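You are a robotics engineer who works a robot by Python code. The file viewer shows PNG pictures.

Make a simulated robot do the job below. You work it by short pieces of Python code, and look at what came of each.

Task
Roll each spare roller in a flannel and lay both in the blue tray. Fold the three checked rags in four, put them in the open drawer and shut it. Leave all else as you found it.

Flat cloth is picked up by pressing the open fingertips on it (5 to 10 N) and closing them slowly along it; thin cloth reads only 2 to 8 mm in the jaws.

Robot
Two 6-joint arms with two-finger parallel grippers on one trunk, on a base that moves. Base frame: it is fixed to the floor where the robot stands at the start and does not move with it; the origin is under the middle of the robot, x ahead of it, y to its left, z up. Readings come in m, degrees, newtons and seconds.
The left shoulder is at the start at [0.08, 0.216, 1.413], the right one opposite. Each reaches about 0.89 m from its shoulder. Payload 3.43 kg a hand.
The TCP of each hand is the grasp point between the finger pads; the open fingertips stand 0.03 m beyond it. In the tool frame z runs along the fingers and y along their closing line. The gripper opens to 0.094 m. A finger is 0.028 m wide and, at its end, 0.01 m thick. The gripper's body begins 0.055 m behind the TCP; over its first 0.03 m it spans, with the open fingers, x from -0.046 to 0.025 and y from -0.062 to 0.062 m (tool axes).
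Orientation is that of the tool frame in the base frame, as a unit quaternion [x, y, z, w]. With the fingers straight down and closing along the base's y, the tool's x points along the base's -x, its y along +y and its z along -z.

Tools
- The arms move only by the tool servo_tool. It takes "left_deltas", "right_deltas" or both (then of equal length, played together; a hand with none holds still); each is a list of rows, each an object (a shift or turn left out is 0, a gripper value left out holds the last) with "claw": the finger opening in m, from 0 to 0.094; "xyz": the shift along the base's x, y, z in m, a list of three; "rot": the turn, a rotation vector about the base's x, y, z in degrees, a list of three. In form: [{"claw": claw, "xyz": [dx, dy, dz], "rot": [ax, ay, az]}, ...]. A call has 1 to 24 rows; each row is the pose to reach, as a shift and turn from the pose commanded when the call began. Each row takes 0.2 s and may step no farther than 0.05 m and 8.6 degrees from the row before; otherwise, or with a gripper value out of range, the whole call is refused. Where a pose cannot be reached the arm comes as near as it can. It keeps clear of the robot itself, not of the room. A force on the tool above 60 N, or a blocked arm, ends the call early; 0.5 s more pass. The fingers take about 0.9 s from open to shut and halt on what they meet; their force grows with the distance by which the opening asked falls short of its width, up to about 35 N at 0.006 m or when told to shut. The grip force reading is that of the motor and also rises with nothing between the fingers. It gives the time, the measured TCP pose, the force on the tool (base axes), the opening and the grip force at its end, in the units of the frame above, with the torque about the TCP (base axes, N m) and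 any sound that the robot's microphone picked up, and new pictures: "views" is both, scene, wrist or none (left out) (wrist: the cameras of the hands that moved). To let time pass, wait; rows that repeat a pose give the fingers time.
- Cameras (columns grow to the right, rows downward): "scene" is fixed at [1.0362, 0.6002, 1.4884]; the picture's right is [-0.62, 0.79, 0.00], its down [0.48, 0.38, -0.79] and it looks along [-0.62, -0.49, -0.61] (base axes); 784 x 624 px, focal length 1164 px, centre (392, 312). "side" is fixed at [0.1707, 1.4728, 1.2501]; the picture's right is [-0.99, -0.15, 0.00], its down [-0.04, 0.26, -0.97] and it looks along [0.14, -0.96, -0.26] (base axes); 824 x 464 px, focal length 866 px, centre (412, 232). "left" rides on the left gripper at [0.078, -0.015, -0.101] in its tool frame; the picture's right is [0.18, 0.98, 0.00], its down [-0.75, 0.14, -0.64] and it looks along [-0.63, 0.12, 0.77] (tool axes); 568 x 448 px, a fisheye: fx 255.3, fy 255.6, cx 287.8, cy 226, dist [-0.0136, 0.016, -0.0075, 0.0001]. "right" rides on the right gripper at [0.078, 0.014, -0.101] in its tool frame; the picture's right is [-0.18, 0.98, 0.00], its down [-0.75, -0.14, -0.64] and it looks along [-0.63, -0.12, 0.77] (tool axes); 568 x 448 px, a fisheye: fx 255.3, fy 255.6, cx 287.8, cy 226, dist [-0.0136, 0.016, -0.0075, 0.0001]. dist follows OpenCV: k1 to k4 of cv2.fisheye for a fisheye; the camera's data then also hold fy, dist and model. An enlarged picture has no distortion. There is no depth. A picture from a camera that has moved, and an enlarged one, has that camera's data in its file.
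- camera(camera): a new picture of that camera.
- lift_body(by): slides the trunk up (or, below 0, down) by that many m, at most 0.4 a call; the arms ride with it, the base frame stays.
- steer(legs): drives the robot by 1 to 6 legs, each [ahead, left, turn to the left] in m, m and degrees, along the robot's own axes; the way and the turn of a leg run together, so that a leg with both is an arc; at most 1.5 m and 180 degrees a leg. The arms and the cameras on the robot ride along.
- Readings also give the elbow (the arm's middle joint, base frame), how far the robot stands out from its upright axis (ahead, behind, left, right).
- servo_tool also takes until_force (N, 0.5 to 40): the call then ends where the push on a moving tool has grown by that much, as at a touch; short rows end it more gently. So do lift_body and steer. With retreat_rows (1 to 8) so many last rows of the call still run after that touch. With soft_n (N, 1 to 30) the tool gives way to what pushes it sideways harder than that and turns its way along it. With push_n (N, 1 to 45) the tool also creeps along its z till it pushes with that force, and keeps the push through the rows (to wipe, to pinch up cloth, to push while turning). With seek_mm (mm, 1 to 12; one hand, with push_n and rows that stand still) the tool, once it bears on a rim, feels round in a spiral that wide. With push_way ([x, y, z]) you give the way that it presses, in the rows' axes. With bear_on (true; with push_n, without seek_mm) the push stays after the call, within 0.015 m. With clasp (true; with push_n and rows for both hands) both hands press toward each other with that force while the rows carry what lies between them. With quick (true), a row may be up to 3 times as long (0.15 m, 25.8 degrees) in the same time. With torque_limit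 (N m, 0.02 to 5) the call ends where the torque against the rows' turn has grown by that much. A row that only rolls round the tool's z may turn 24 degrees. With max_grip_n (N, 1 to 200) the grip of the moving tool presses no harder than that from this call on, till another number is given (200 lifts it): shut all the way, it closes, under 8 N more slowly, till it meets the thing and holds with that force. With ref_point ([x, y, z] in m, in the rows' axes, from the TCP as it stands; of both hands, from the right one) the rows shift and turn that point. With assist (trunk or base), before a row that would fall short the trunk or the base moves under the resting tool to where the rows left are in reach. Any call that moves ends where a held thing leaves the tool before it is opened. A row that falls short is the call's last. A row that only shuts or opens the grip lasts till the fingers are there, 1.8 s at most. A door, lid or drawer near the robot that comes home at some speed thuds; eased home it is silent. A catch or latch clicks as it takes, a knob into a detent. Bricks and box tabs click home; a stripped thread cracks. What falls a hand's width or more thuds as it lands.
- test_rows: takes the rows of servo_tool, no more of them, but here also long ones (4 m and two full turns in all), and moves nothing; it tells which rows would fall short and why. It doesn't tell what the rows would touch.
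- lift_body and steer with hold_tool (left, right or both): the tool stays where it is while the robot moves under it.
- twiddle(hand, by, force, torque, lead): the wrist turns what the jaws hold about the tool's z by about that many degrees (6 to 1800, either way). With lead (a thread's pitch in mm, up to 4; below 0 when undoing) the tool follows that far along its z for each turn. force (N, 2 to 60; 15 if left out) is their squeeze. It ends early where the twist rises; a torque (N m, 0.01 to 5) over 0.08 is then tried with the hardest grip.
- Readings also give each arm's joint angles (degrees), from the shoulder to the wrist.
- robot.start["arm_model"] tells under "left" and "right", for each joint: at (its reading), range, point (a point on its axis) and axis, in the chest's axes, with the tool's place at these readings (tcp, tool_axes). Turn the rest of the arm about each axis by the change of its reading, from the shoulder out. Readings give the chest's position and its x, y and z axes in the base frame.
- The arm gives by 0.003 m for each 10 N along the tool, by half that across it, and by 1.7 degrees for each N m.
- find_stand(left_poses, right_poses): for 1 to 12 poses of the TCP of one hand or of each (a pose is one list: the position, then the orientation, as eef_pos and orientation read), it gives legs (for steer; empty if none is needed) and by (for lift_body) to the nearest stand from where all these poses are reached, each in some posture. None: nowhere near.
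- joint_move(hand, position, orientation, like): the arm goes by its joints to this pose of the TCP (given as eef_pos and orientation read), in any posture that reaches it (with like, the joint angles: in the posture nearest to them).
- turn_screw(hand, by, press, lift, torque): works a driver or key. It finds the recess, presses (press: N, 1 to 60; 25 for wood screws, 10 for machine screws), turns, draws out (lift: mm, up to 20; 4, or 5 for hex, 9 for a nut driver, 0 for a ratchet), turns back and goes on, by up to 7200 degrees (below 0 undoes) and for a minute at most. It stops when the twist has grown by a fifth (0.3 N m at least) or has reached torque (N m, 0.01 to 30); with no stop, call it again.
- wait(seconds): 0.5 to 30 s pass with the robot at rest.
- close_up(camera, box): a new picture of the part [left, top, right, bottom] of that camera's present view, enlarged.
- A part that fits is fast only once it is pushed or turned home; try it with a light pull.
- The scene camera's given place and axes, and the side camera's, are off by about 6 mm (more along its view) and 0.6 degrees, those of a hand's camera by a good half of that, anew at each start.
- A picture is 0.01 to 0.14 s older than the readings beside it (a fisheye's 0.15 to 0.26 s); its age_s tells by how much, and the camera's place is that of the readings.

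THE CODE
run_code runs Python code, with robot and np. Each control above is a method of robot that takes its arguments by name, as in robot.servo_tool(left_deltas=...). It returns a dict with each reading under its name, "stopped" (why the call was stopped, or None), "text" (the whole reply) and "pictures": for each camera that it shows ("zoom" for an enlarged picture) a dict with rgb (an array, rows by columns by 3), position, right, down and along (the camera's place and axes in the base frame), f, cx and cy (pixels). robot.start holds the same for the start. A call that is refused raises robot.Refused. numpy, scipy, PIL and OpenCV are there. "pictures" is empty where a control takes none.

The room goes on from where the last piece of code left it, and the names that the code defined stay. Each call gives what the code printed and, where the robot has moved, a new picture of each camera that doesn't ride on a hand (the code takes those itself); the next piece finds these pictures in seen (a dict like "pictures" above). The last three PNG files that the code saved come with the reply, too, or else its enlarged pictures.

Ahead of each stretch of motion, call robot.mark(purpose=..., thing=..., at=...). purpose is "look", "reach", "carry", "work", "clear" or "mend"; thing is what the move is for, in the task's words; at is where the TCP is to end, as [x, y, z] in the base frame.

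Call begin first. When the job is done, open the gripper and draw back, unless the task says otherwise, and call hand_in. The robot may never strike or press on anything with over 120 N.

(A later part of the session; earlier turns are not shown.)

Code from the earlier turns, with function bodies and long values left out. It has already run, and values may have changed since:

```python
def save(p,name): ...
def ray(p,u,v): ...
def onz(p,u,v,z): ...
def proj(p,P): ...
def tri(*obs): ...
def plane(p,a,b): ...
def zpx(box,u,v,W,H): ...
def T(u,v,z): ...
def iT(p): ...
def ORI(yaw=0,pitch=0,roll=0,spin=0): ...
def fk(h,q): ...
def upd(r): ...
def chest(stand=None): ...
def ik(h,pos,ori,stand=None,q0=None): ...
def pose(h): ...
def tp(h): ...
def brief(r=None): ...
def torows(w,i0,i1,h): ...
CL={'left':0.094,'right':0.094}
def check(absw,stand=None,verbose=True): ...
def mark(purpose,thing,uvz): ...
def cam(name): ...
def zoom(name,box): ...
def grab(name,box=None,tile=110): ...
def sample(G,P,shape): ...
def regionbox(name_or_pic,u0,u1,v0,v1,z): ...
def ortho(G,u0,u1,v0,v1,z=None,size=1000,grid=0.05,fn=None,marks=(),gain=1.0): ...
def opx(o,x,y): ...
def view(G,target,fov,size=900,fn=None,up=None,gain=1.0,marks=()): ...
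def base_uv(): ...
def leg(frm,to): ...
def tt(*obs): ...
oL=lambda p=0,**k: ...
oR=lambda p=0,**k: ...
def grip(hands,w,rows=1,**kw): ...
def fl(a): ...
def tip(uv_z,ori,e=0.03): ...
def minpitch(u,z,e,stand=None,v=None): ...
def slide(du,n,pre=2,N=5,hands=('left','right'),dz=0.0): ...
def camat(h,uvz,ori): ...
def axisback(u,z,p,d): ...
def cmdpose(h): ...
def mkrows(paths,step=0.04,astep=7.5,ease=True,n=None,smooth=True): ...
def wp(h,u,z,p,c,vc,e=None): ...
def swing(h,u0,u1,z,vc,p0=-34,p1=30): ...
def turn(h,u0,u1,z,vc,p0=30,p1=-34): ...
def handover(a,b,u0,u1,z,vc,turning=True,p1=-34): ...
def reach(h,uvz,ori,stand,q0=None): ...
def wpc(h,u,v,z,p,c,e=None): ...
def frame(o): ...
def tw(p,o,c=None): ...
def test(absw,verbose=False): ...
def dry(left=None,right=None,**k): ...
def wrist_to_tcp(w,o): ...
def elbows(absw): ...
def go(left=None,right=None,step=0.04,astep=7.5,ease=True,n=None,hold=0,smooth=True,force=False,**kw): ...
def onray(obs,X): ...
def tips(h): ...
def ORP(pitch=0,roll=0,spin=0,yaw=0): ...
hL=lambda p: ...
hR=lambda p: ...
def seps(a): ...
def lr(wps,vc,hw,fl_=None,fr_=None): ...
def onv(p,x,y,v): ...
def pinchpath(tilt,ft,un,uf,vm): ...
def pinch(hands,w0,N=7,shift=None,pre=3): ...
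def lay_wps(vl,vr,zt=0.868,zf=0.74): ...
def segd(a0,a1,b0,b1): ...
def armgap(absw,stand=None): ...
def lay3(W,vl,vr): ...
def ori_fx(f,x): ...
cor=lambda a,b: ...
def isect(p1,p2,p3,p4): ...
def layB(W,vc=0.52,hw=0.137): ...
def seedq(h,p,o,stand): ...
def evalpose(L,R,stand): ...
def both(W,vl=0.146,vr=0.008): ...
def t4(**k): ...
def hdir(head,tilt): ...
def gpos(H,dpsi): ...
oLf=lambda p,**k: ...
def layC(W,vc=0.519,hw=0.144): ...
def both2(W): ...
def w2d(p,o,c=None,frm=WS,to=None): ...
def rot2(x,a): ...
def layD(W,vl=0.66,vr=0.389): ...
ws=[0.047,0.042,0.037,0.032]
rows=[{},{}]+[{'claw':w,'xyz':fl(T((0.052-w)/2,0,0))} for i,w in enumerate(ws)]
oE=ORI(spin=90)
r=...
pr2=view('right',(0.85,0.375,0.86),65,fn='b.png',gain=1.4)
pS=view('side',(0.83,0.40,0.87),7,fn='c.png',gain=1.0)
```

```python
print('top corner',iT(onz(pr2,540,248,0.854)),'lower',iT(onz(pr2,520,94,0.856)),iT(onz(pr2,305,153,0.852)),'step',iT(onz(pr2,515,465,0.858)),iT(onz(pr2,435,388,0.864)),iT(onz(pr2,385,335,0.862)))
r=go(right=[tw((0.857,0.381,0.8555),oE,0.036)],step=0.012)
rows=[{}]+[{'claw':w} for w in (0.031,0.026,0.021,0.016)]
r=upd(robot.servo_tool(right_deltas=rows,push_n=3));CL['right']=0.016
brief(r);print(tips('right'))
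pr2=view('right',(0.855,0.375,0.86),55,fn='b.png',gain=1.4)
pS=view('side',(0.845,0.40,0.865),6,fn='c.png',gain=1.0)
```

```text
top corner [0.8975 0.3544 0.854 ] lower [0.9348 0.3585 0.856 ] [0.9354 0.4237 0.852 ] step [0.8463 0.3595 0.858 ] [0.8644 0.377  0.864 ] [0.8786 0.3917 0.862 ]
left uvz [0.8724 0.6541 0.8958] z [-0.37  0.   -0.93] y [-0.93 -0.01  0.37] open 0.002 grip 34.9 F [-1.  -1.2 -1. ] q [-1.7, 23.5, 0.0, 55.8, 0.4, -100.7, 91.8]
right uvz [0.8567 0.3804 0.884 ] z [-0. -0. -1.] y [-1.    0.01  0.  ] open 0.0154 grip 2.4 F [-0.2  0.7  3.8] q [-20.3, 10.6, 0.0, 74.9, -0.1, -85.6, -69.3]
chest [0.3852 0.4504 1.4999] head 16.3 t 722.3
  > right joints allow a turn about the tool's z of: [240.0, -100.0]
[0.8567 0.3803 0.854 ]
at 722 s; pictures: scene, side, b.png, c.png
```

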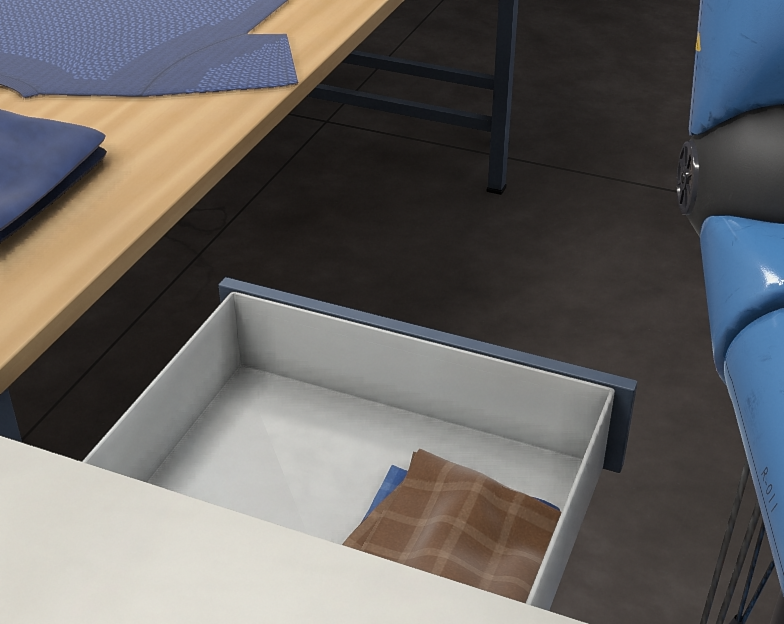

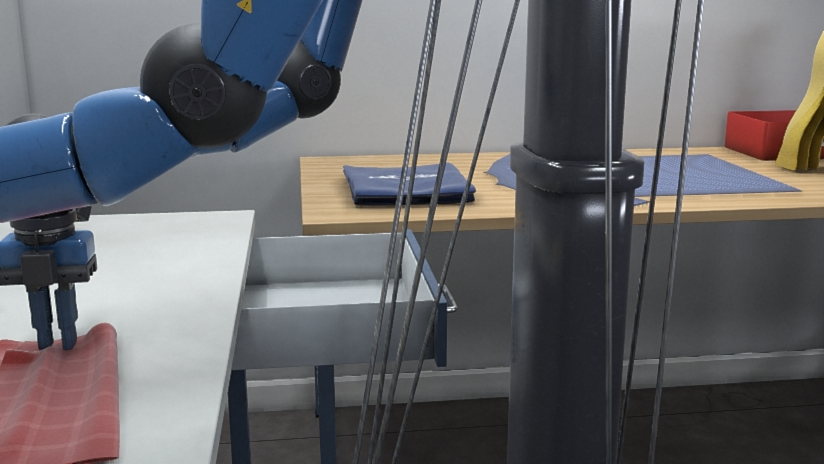

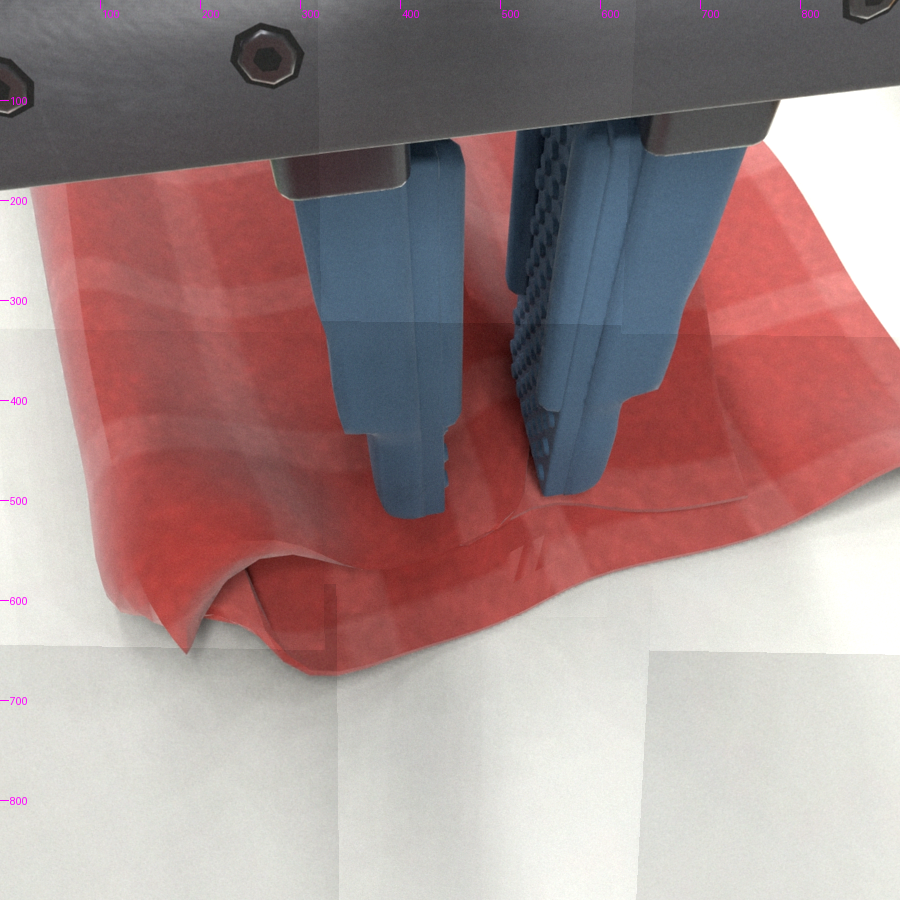

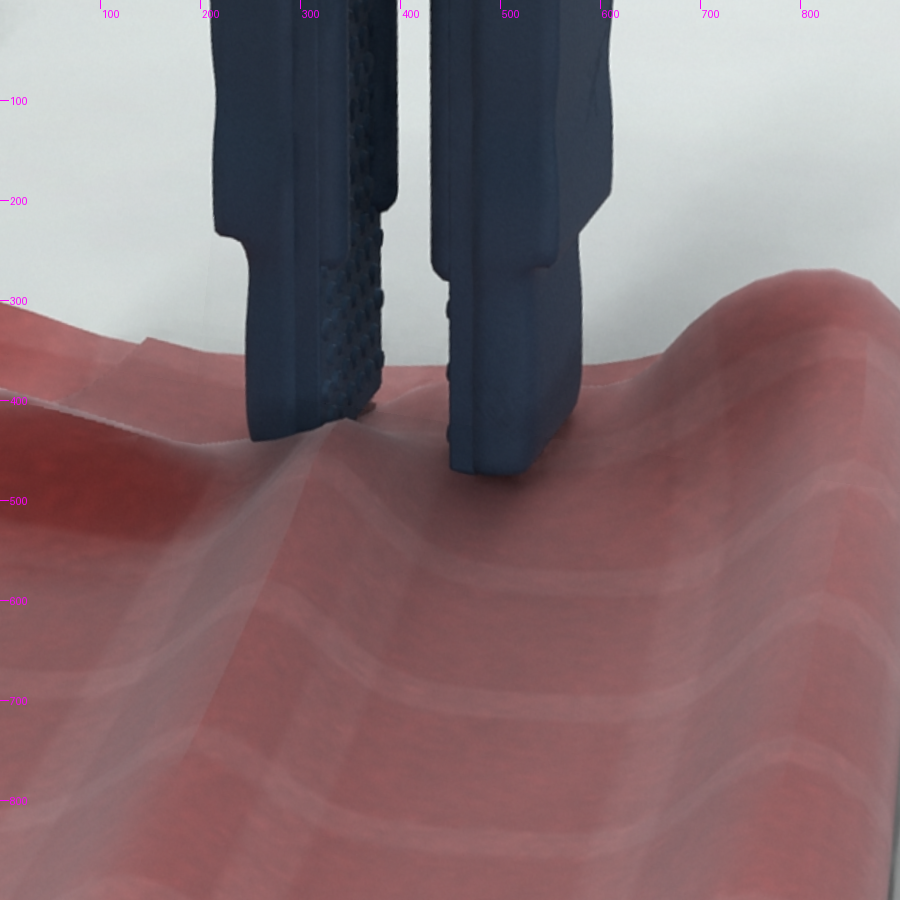

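```python
r=upd(robot.servo_tool(right_deltas=[{'claw':0.0}],push_n=3));CL['right']=0.0
brief(r)
r=go(right=[tw((0.860,0.380,0.870),oE,0.0)],step=0.01)
brief(r)
pr2=view('right',(0.855,0.375,0.86),60,fn='b.png',gain=1.4)
pS=view('side',(0.845,0.40,0.865),7,fn='c.png',gain=1.0)
```

```text
left uvz [0.8726 0.6541 0.8957] z [-0.37  0.   -0.93] y [-0.93 -0.01  0.37] open 0.002 grip 34.4 F [-1.  -1.4 -1.1] q [-1.7, 23.5, 0.0, 55.8, 0.4, -100.8, 91.8]
right uvz [0.8569 0.3807 0.8846] z [ 0. -0. -1.] y [-1.  0. -0.] open 0.0017 grip 34.8 F [1.7 1.1 2.9] q [-20.3, 10.6, 0.0, 75.1, -0.1, -85.6, -69.2]
chest [0.3856 0.4504 1.4999] head 16.3 t 723.3
  > right joints allow a turn about the tool's z of: [240.0, -100.0]
left uvz [0.8727 0.6541 0.8957] z [-0.37  0.   -0.93] y [-0.93 -0.01  0.37] open 0.002 grip 34.8 F [-1.  -1.4 -1.1] q [-1.7, 23.5, 0.0, 55.8, 0.4, -100.8, 91.8]
right uvz [0.8602 0.3801 0.899 ] z [-0. -0. -1.] y [-1.   -0.01  0.  ] open 0.0017 grip 35.0 F [1.1 0.5 0.3] q [-20.1, 10.6, 0.0, 77.6, -0.1, -88.3, -70.1]
chest [0.3858 0.4504 1.4999] head 16.3 t 724.7
  > right joints allow a turn about the tool's z of: [240.0, -100.0]
at 725 s; pictures: scene, side, b.png, c.png
```

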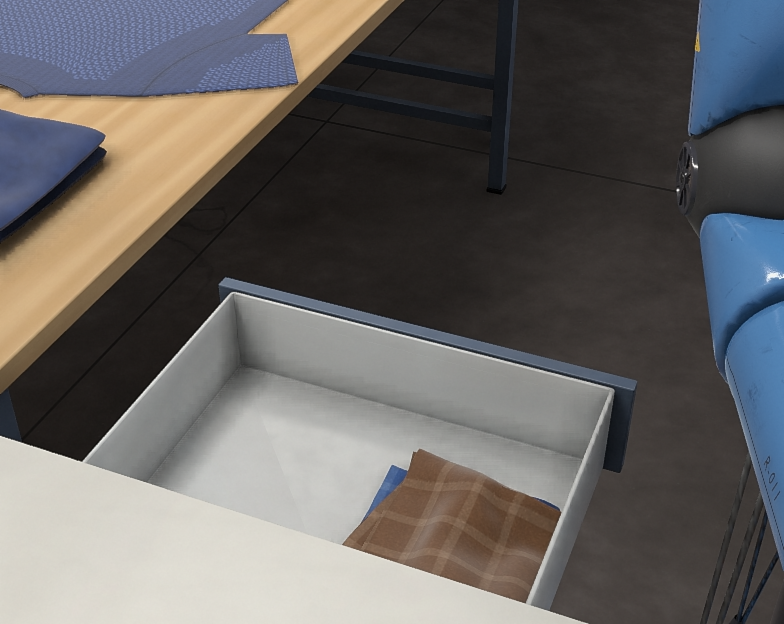

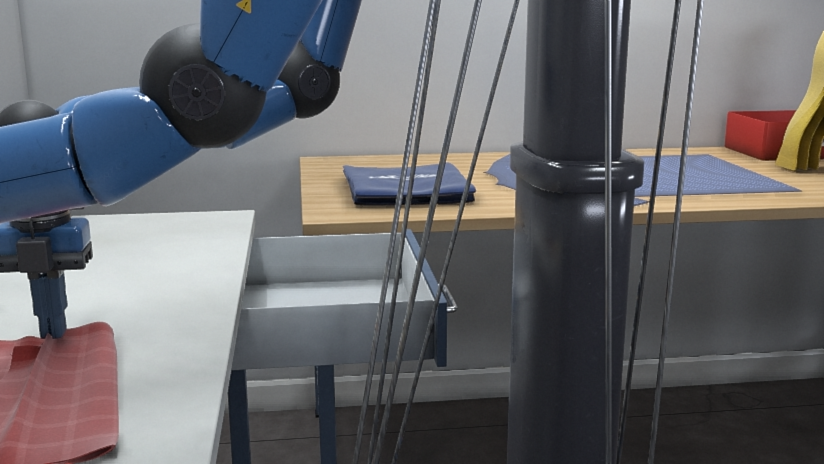

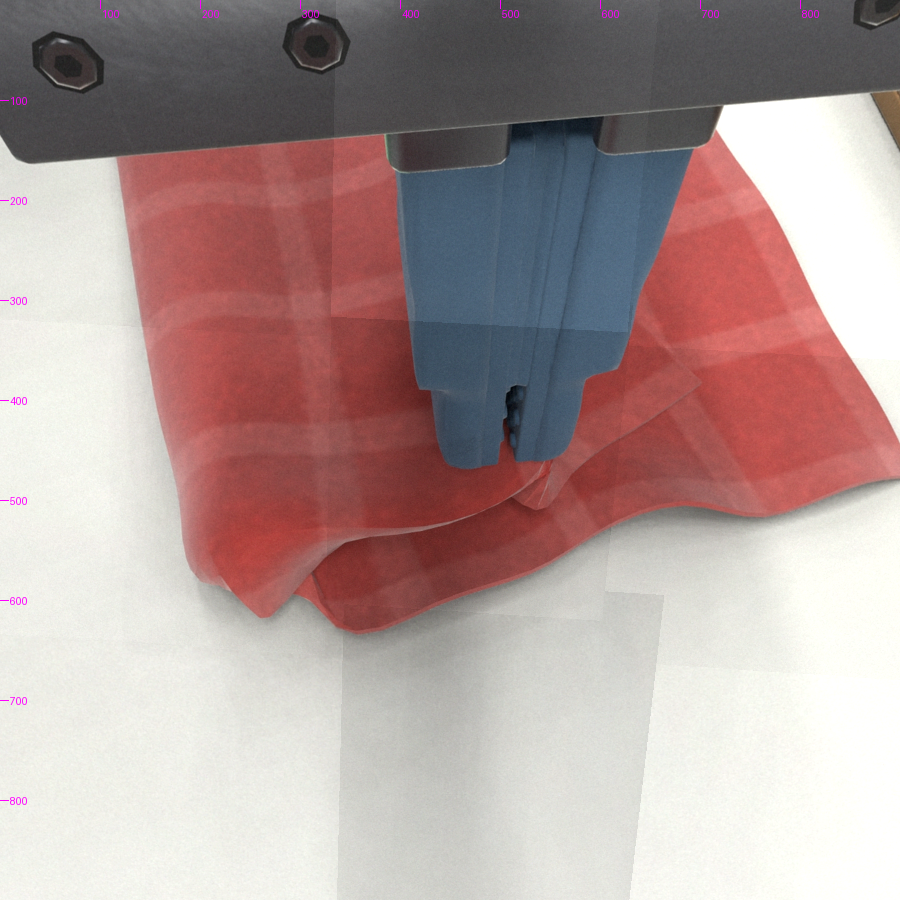

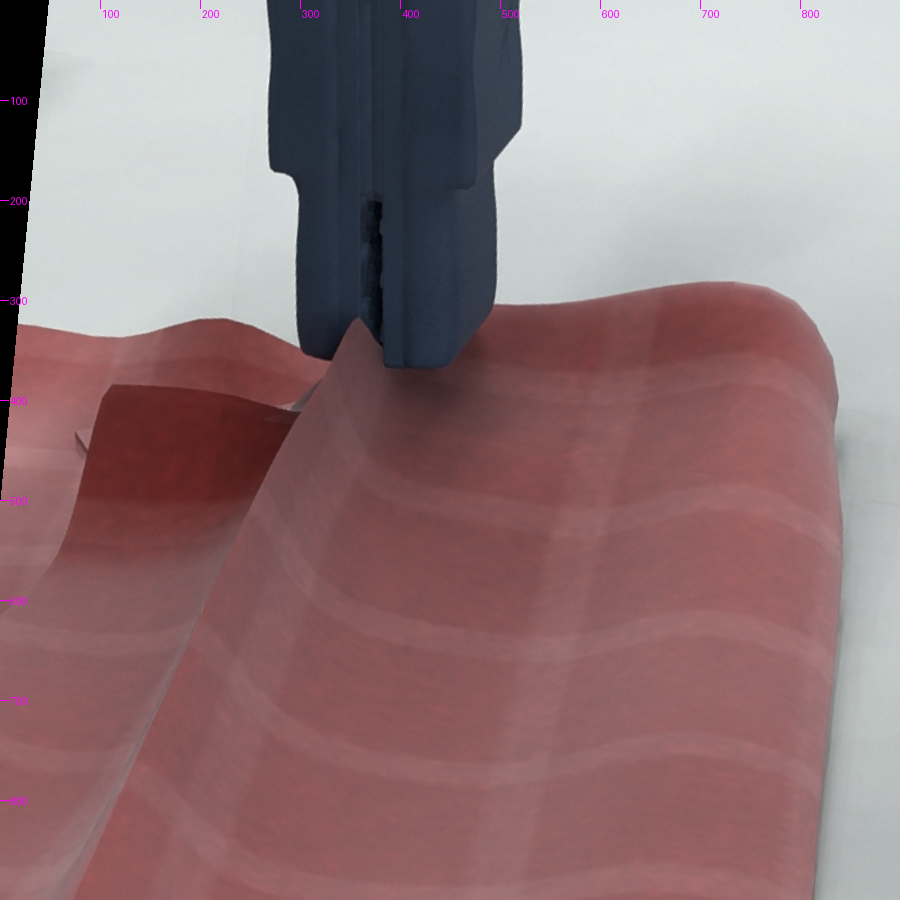

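```python
r=go(left=[tw((0.860,0.656,0.880),ORI(pitch=-22,spin=90))],right=[tw((0.868,0.376,0.897),ORI(pitch=6,spin=90),0.0)],step=0.01)
brief(r)
pr2=view('right',(0.865,0.375,0.87),75,fn='b.png',gain=1.4)
pS=view('side',(0.845,0.43,0.875),9,fn='c.png',gain=1.0)
O1=ortho('left',0.70,0.98,0.44,0.72,z=0.855,size=900,fn='a.png')
```

```text
left uvz [0.871  0.6557 0.908 ] z [-0.39  0.   -0.92] y [-0.92  0.    0.39] open 0.002 grip 34.8 F [ 0.5 -3.7 -2. ] q [-1.5, 23.0, 0.0, 58.5, 0.4, -104.1, 91.2]
right uvz [0.865  0.3763 0.9262] z [ 0.11  0.01 -0.99] y [-0.99 -0.   -0.11] open 0.0017 grip 34.9 F [ 0.9  3.5 -1.9] q [-20.2, 7.3, 0.0, 86.7, -1.9, -88.2, -69.8]
chest [0.3862 0.4503 1.4999] head 16.3 t 726.1
  > left joints allow a turn about the tool's z of: [260.0, -80.0]
  > right joints allow a turn about the tool's z of: [240.0, -100.0]
at 727 s; pictures: scene, side, b.png, c.png, a.png
```

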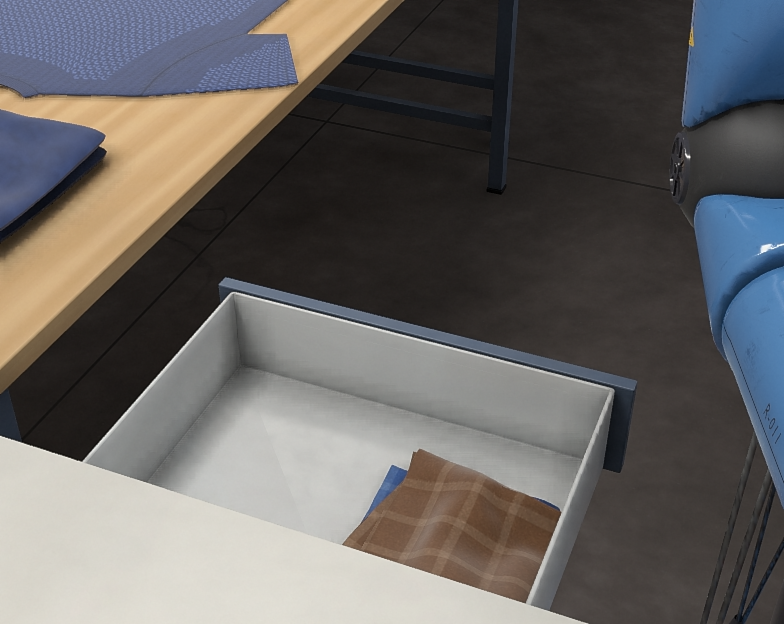

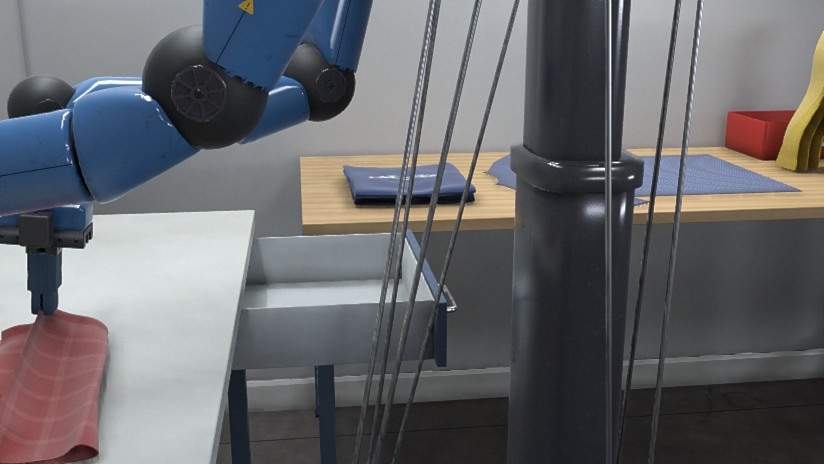

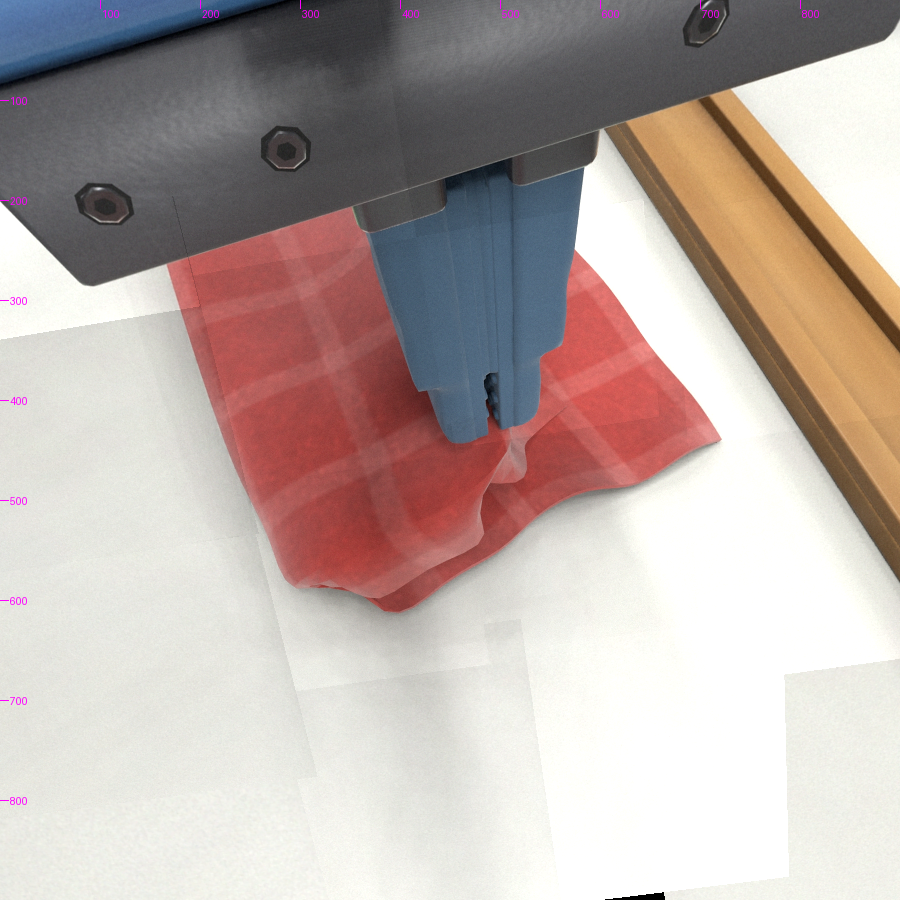

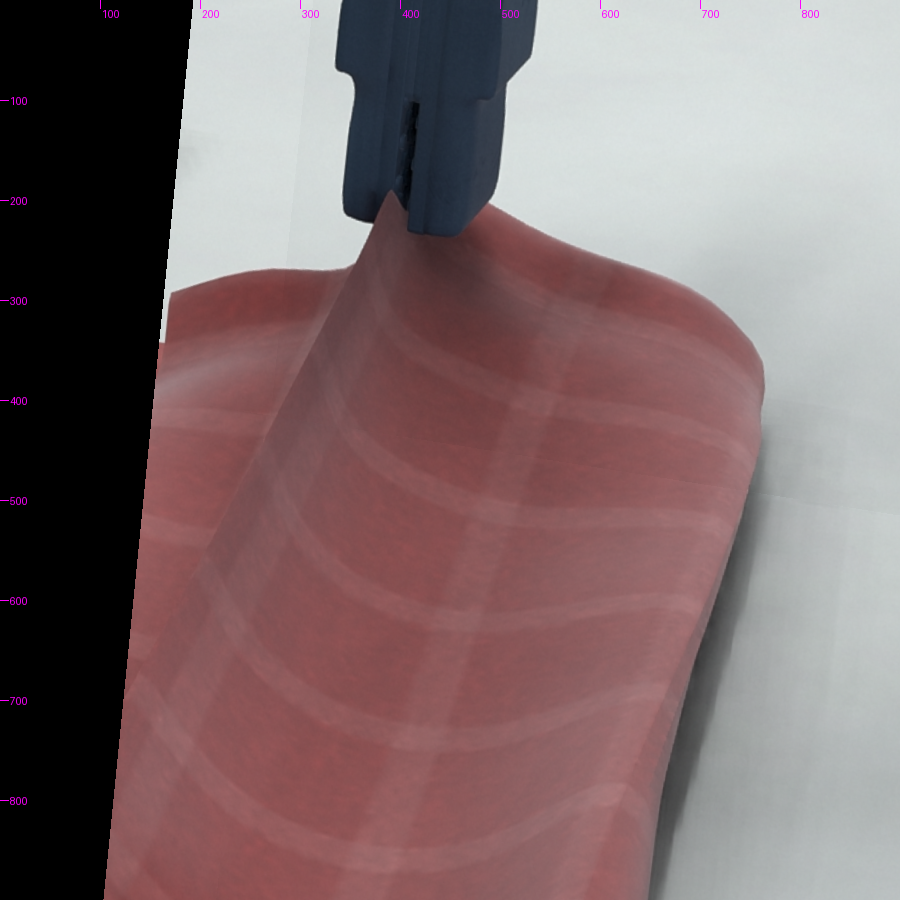

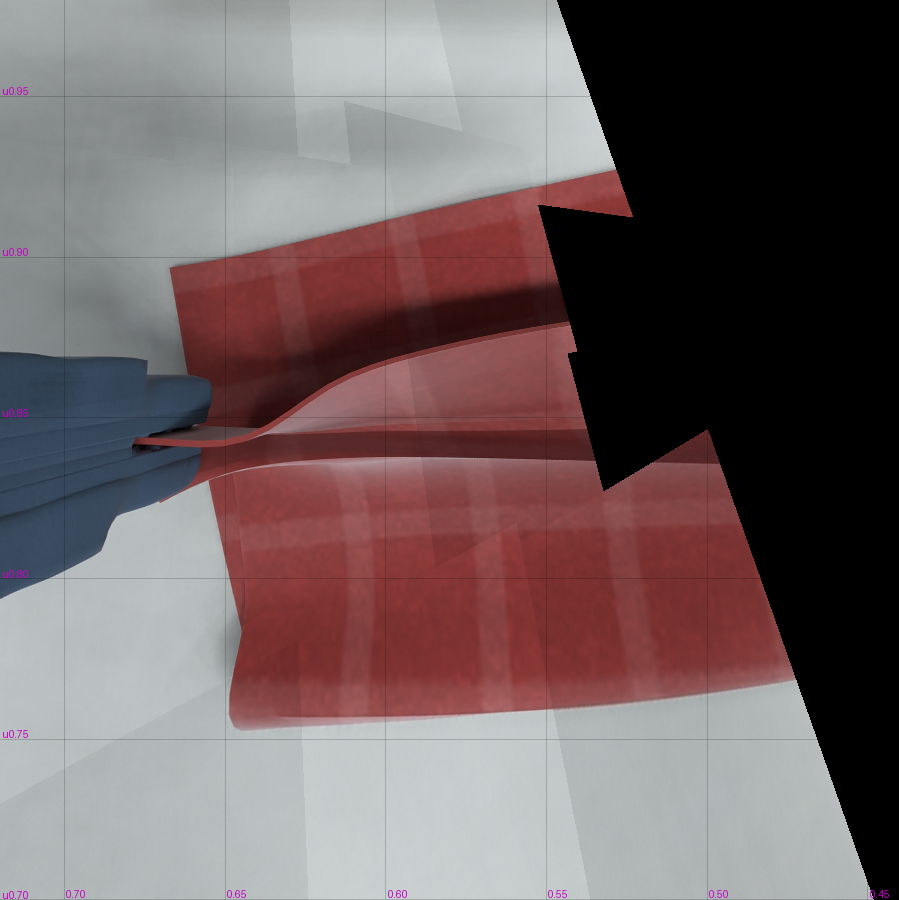

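```python
for nm,px,z in (('lower corner',(720,438),0.852),('lower hem',(578,250),0.852),('lower side',(400,610),0.852),('fold end',(292,580),0.865),('fold far',(168,265),0.862)):
    print(nm,iT(onz(pr2,*px,z)))
pr3=view('right',(0.89,0.385,0.865),40,fn='b.png',gain=1.5)
pl3=view('left',(0.88,0.45,0.87),50,fn='a.png',gain=1.3)
```

```text
lower corner [0.9566 0.3612 0.852 ]
lower hem [0.9451 0.4565 0.852 ]
lower side [0.838  0.3377 0.852 ]
fold end [0.8117 0.3516 0.865 ]
fold far [0.7877 0.4863 0.862 ]
at 727 s; pictures: b.png, a.png
```

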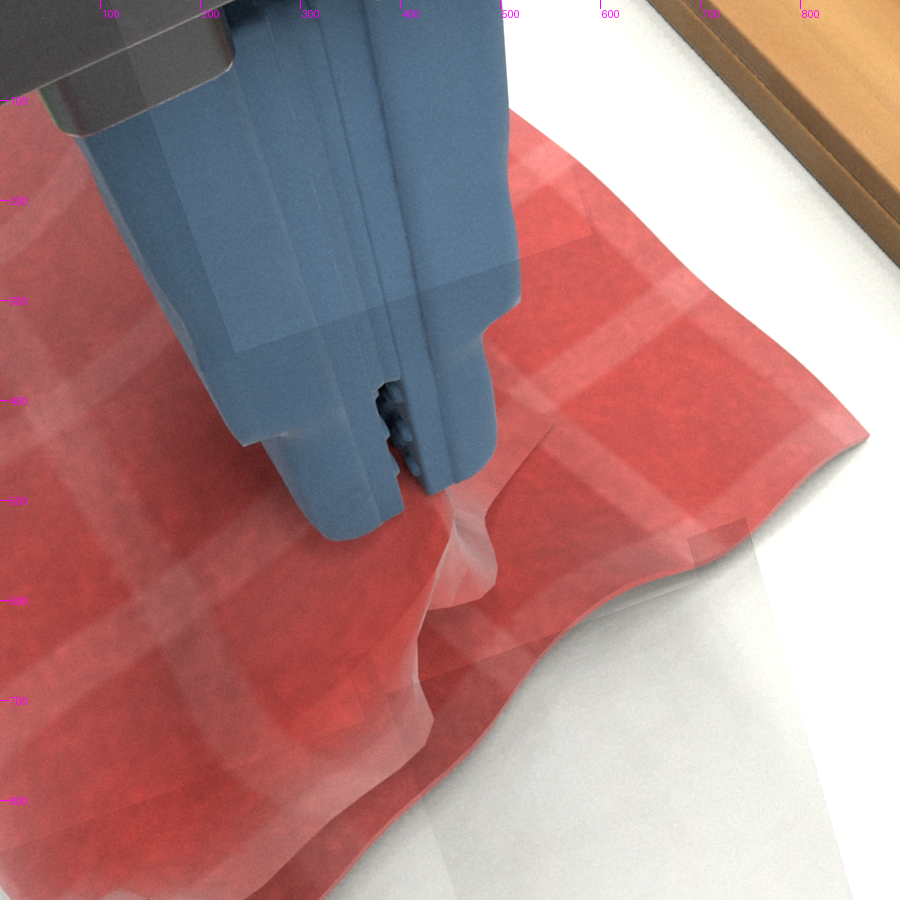

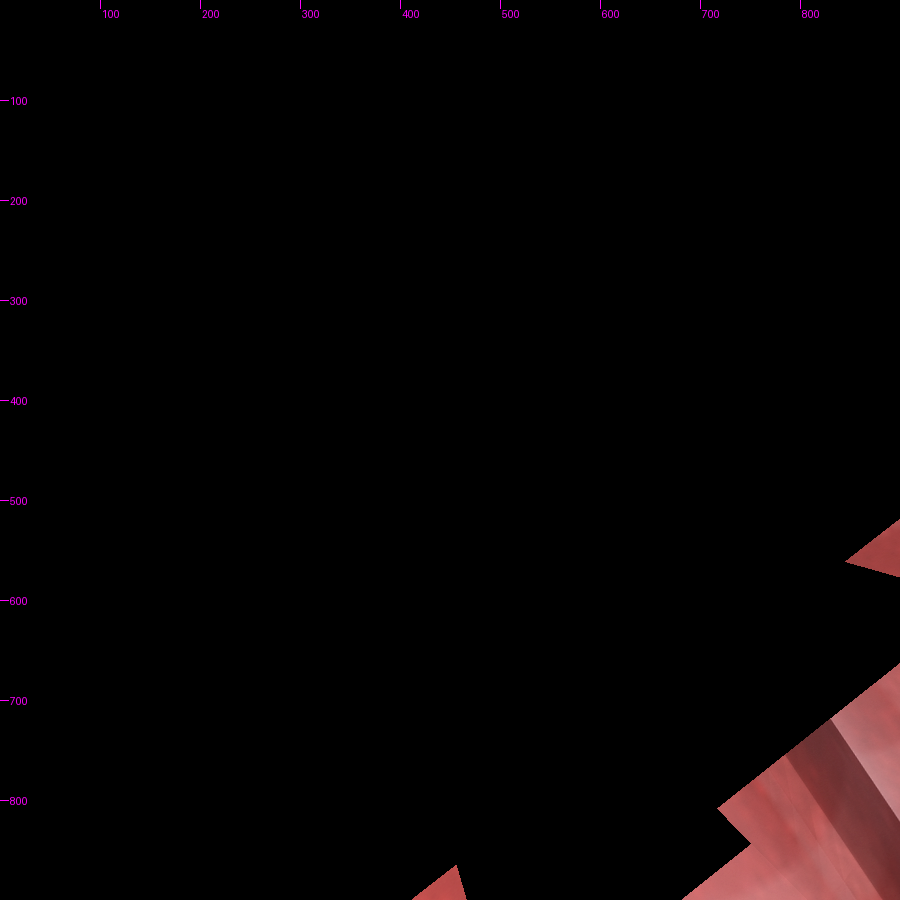

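```python
Lw=[tw((0.835,0.655,0.96),ORI(pitch=-8,spin=90)),tw((0.84,0.652,1.08),ORI(pitch=18,spin=90)),tw((0.865,0.648,1.19),ORI(yaw=-8,pitch=38,spin=90)),tw((0.865,0.63,1.265),ORI(yaw=-25,pitch=54,spin=90)),tw((0.85,0.60,1.30),ORI(yaw=-45,pitch=63,spin=90))]
Rw=[tw((0.845,0.385,0.945),ORI(pitch=8,spin=90)),tw((0.85,0.388,1.05),ORI(pitch=16,roll=5,spin=90)),tw((0.865,0.395,1.13),ORI(pitch=24,roll=18,spin=90)),tw((0.86,0.42,1.13),ORP(pitch=24,roll=40,spin=90)),tw((0.85,0.465,1.10),ori_fx(hdir(75,68),(0,0,-1)))]
A=mkrows(dict(left=Lw,right=Rw),0.035,7)
print(test(A)['text']);check(A);elbows(A);print(armgap(A))
print([round(float(np.linalg.norm((a[0]+0.03*frame(a[1])[0])-(b_[0]+0.03*frame(b_[1])[0]))),3) for a,b_ in zip(A['left'],A['right'])])
```

```text
left hand would fall short: row 12, 13, 14, 15, 16, 17, 18, 19, 20 (row 12: joint 3 at its end (1 is at the shoulder); short by 0.012 m and 3.0 degrees; another posture of the arm reaches the last pose; with assist the robot looks for a place from which the rows are in reach)
left rows 20 maxerr 13.3 bad [np.int64(12), np.int64(13), np.int64(14), np.int64(15), np.int64(16), np.int64(17), np.int64(18), np.int64(19)] qmin [  -2.9   -1.1    0.    58.3   -0.9 -113.1   64.6] qmax [  18.9   23.2    0.   147.    55.3 -102.8   92.2] maxdq 15.8
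right rows 20 maxerr 0.0 bad [] qmin [ -23.2   -3.9    0.    86.8   -3.2 -107.4  -78.2] qmax [ -3.    7.2   0.  129.7  63.4 -79.7 -64.6] maxdq 7.9
left elbow radius [0.332, 0.314, 0.288, 0.272, 0.26, 0.251, 0.245, 0.241, 0.241, 0.245, 0.248, 0.251, 0.259, 0.267, 0.269, 0.274, 0.279, 0.281, 0.282, 0.281, 0.28]
right elbow radius [0.244, 0.241, 0.237, 0.235, 0.234, 0.234, 0.234, 0.235, 0.237, 0.241, 0.242, 0.243, 0.243, 0.244, 0.244, 0.244, 0.242, 0.24, 0.237, 0.235, 0.234]
[0.281, 0.278, 0.272, 0.27, 0.269, 0.27, 0.268, 0.268, 0.268, 0.268, 0.269, 0.273, 0.274, 0.274, 0.273, 0.272, 0.272, 0.271, 0.271, 0.271, 0.271]
[0.281, 0.278, 0.273, 0.271, 0.27, 0.268, 0.267, 0.266, 0.263, 0.261, 0.26, 0.259, 0.256, 0.253, 0.249, 0.246, 0.244, 0.243, 0.242, 0.242, 0.241]
at 727 s; pictures: scene, side
```

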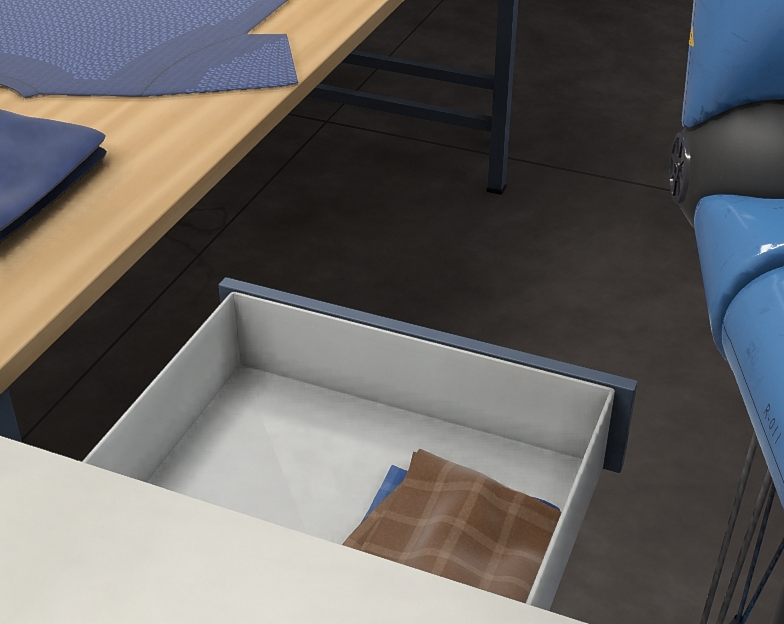

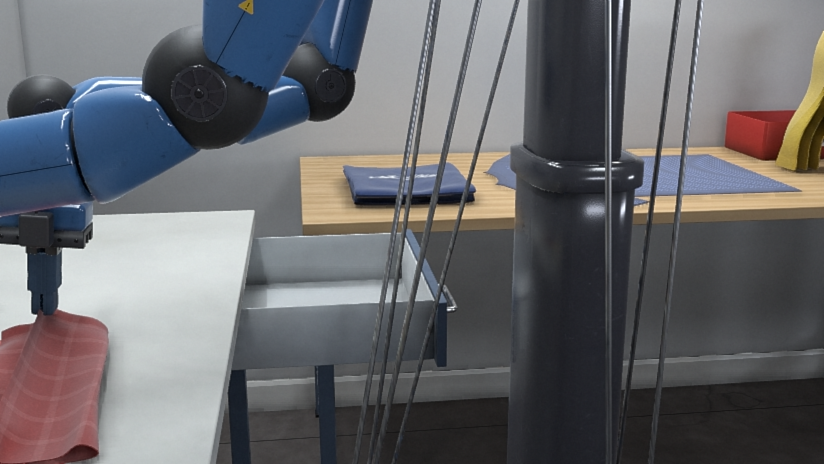

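```python
Lw=[tw((0.84,0.655,0.96),ORI(pitch=-6,spin=90)),tw((0.865,0.65,1.08),ORI(pitch=18,spin=90)),tw((0.90,0.64,1.19),ORI(yaw=-15,pitch=38,spin=90)),tw((0.89,0.605,1.26),ORI(yaw=-42,pitch=55,spin=90)),tw((0.85,0.565,1.295),ORI(yaw=-68,pitch=66,spin=90))]
Rw=[tw((0.85,0.385,0.945),ORI(pitch=8,spin=90)),tw((0.87,0.386,1.05),ORI(pitch=16,roll=5,spin=90)),tw((0.89,0.388,1.13),ORI(pitch=22,roll=20,spin=90)),tw((0.87,0.40,1.12),ORP(pitch=16,roll=44,spin=90)),tw((0.83,0.445,1.085),ori_fx(hdir(85,68),(0,0,-1)))]
A=mkrows(dict(left=Lw,right=Rw),0.035,7)
t=test(A)['text'];print(t);check(A);elbows(A);print(armgap(A))
print([round(float(np.linalg.norm((a[0]+0.03*frame(a[1])[0])-(b_[0]+0.03*frame(b_[1])[0]))),3) for a,b_ in zip(A['left'],A['right'])])
```

```text
every row is in reach
left rows 20 maxerr 0.0 bad [] qmin [  -2.7    2.7    0.    58.3   -0.6 -111.5   53.2] qmax [  17.6   23.2    0.   139.8   72.5 -103.8   92.3] maxdq 16.3
right rows 20 maxerr 0.0 bad [] qmin [ -23.    -1.6    0.    86.8   -3.1 -107.6  -77.4] qmax [  2.2   8.4   0.  124.5  67.7 -88.2 -66.4] maxdq 6.9
left elbow radius [0.332, 0.313, 0.285, 0.269, 0.261, 0.255, 0.252, 0.252, 0.256, 0.262, 0.267, 0.271, 0.276, 0.281, 0.284, 0.288, 0.294, 0.3, 0.304, 0.307, 0.308]
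right elbow radius [0.244, 0.242, 0.237, 0.236, 0.235, 0.236, 0.239, 0.241, 0.247, 0.253, 0.256, 0.258, 0.26, 0.261, 0.261, 0.262, 0.261, 0.256, 0.25, 0.244, 0.241]
[0.281, 0.278, 0.273, 0.269, 0.269, 0.269, 0.269, 0.268, 0.27, 0.27, 0.272, 0.273, 0.275, 0.276, 0.276, 0.278, 0.278, 0.276, 0.275, 0.274, 0.273]
[0.281, 0.278, 0.273, 0.271, 0.27, 0.268, 0.266, 0.265, 0.263, 0.261, 0.26, 0.258, 0.255, 0.252, 0.25, 0.249, 0.247, 0.244, 0.242, 0.242, 0.243]
at 727 s; pictures: scene, side
```

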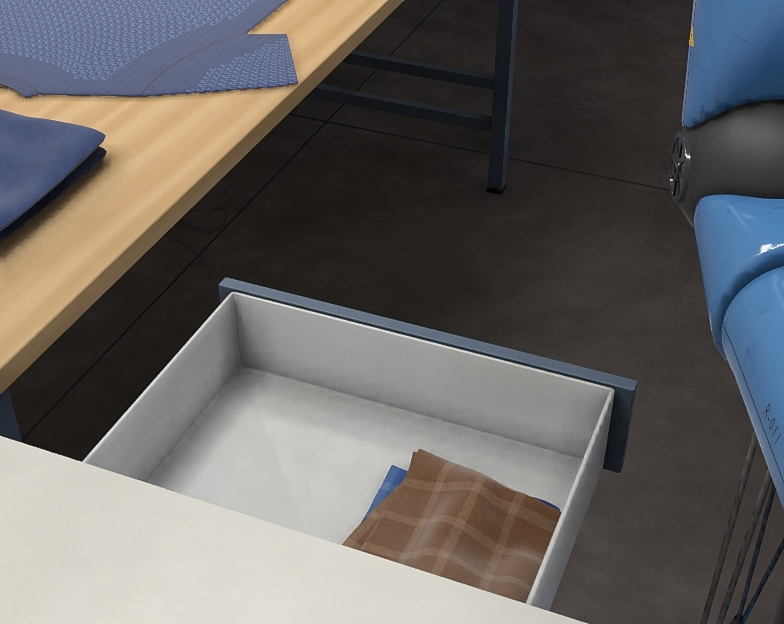

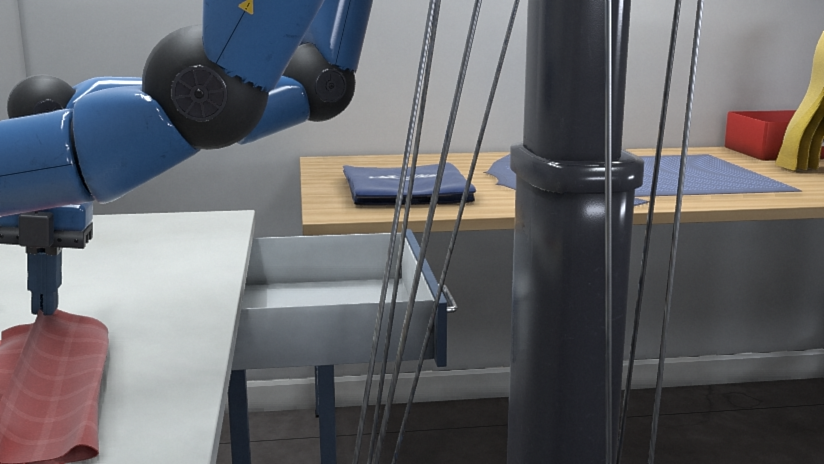

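```python
mark('mend','red checked rag',(0.83,0.445,1.085))
r=go(left=Lw,right=Rw,step=0.03,astep=7)
brief(r)
pr=view('right',(0.84,0.52,1.08),100,fn='a.png',gain=1.2)
pS=view('side',(0.83,0.52,1.08),28,fn='c.png',gain=1.3)
pl=view('left',(0.84,0.52,1.15),80,fn='b.png',gain=1.2)
```

```text
left uvz [0.8397 0.5906 1.3068] z [ 0.34 -0.85 -0.4 ] y [-0.15  0.37 -0.92] open 0.002 grip 34.9 F [ 2.4 -0.7 -1.9] q [17.7, 11.2, 0.0, 133.6, 72.5, -106.9, 53.0]
right uvz [0.8277 0.4167 1.0958] z [ 0.08  0.92 -0.37] y [-1.    0.09  0.01] open 0.0017 grip 34.6 F [1.  0.1 0.2] q [1.5, -1.5, 0.0, 104.6, 67.9, -91.5, -76.0]
chest [0.3857 0.4504 1.4999] head 16.3 t 731.2
  > left joints allow a turn about the tool's z of: [220.0, -120.0]
  > right joints allow a turn about the tool's z of: [240.0, -90.0]
at 734 s; pictures: scene, side, a.png, c.png, b.png
```

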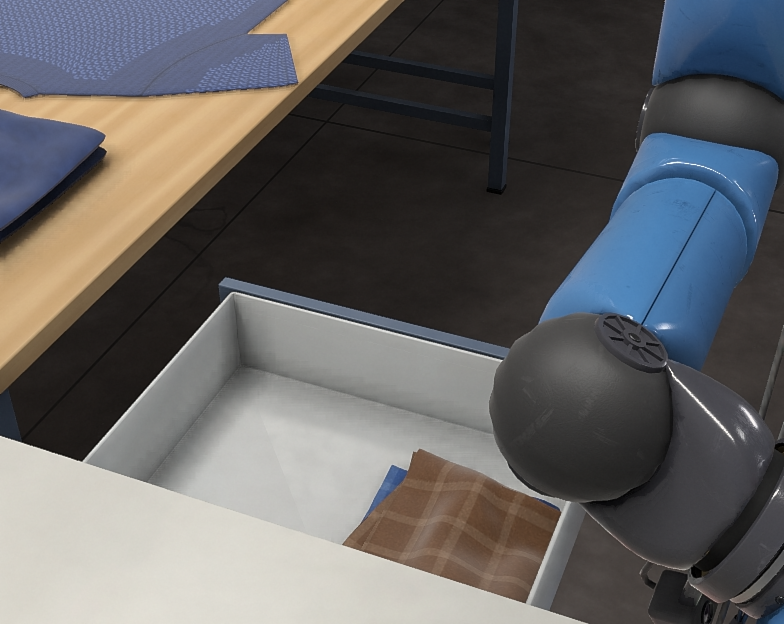

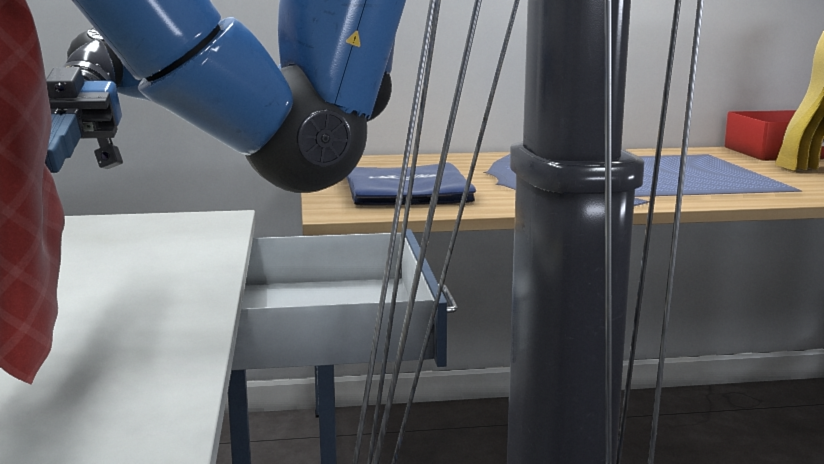

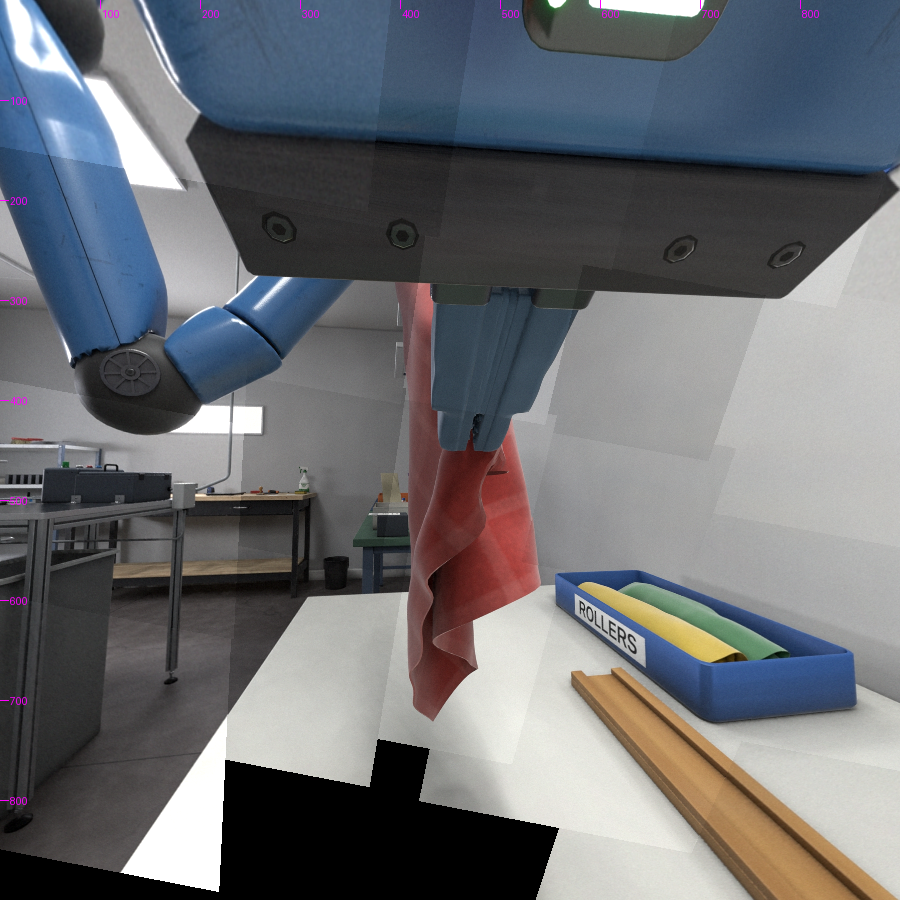

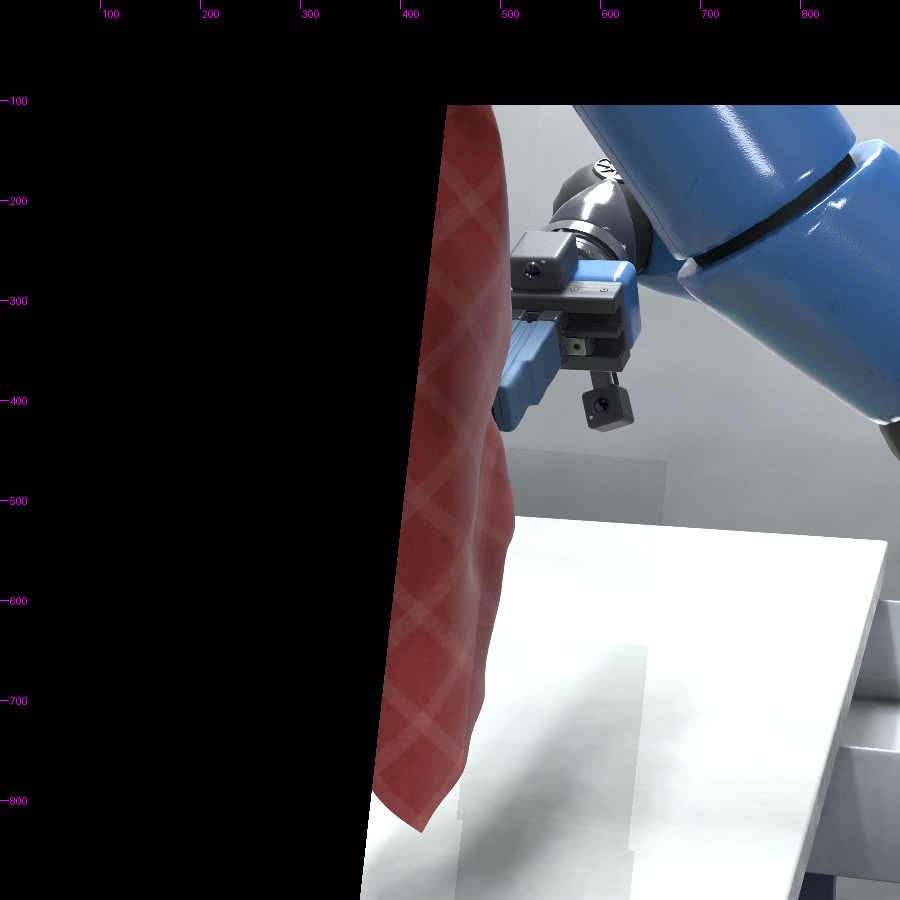

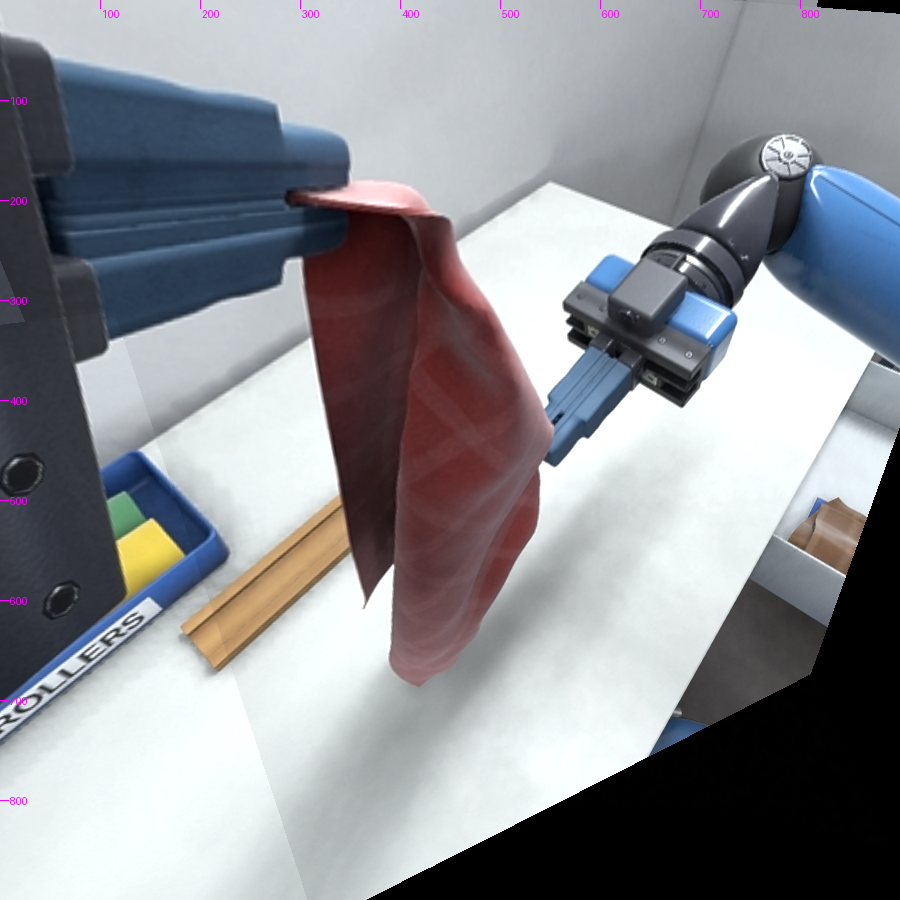

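```python
oP=ori_fx(hdir(88,74),(0,0,-1))
r=go(right=[tw((0.832,0.485,1.058),oP,0.0)],step=0.015)
r=grip('right',0.04)
r=go(right=[tw((0.832,0.425,1.045),oP,0.04)],step=0.02)
brief(r)
pr=view('right',(0.84,0.52,1.03),70,fn='a.png',gain=1.2)
pS=view('side',(0.83,0.52,1.05),22,fn='c.png',gain=1.3)
pl=view('left',(0.84,0.53,1.08),65,fn='b.png',gain=1.3)
```

```text
left uvz [0.84   0.5906 1.3066] z [ 0.34 -0.85 -0.41] y [-0.15  0.38 -0.91] open 0.002 grip 35.2 F [ 2.4 -0.7 -1.8] q [17.7, 11.2, 0.0, 133.7, 72.4, -106.9, 53.1]
right uvz [0.8307 0.3961 1.0536] z [ 0.03  0.96 -0.27] y [-1.    0.03 -0.  ] open 0.0397 grip 0.1 F [ 0.   0.4 -0.5] q [6.0, 0.6, 0.0, 91.0, 74.3, -94.0, -89.7]
chest [0.3859 0.4503 1.4999] head 16.3 t 737.6
  > right joints allow a turn about the tool's z of: [260.0, -80.0]
at 743 s; pictures: scene, side, a.png, c.png, b.png
```

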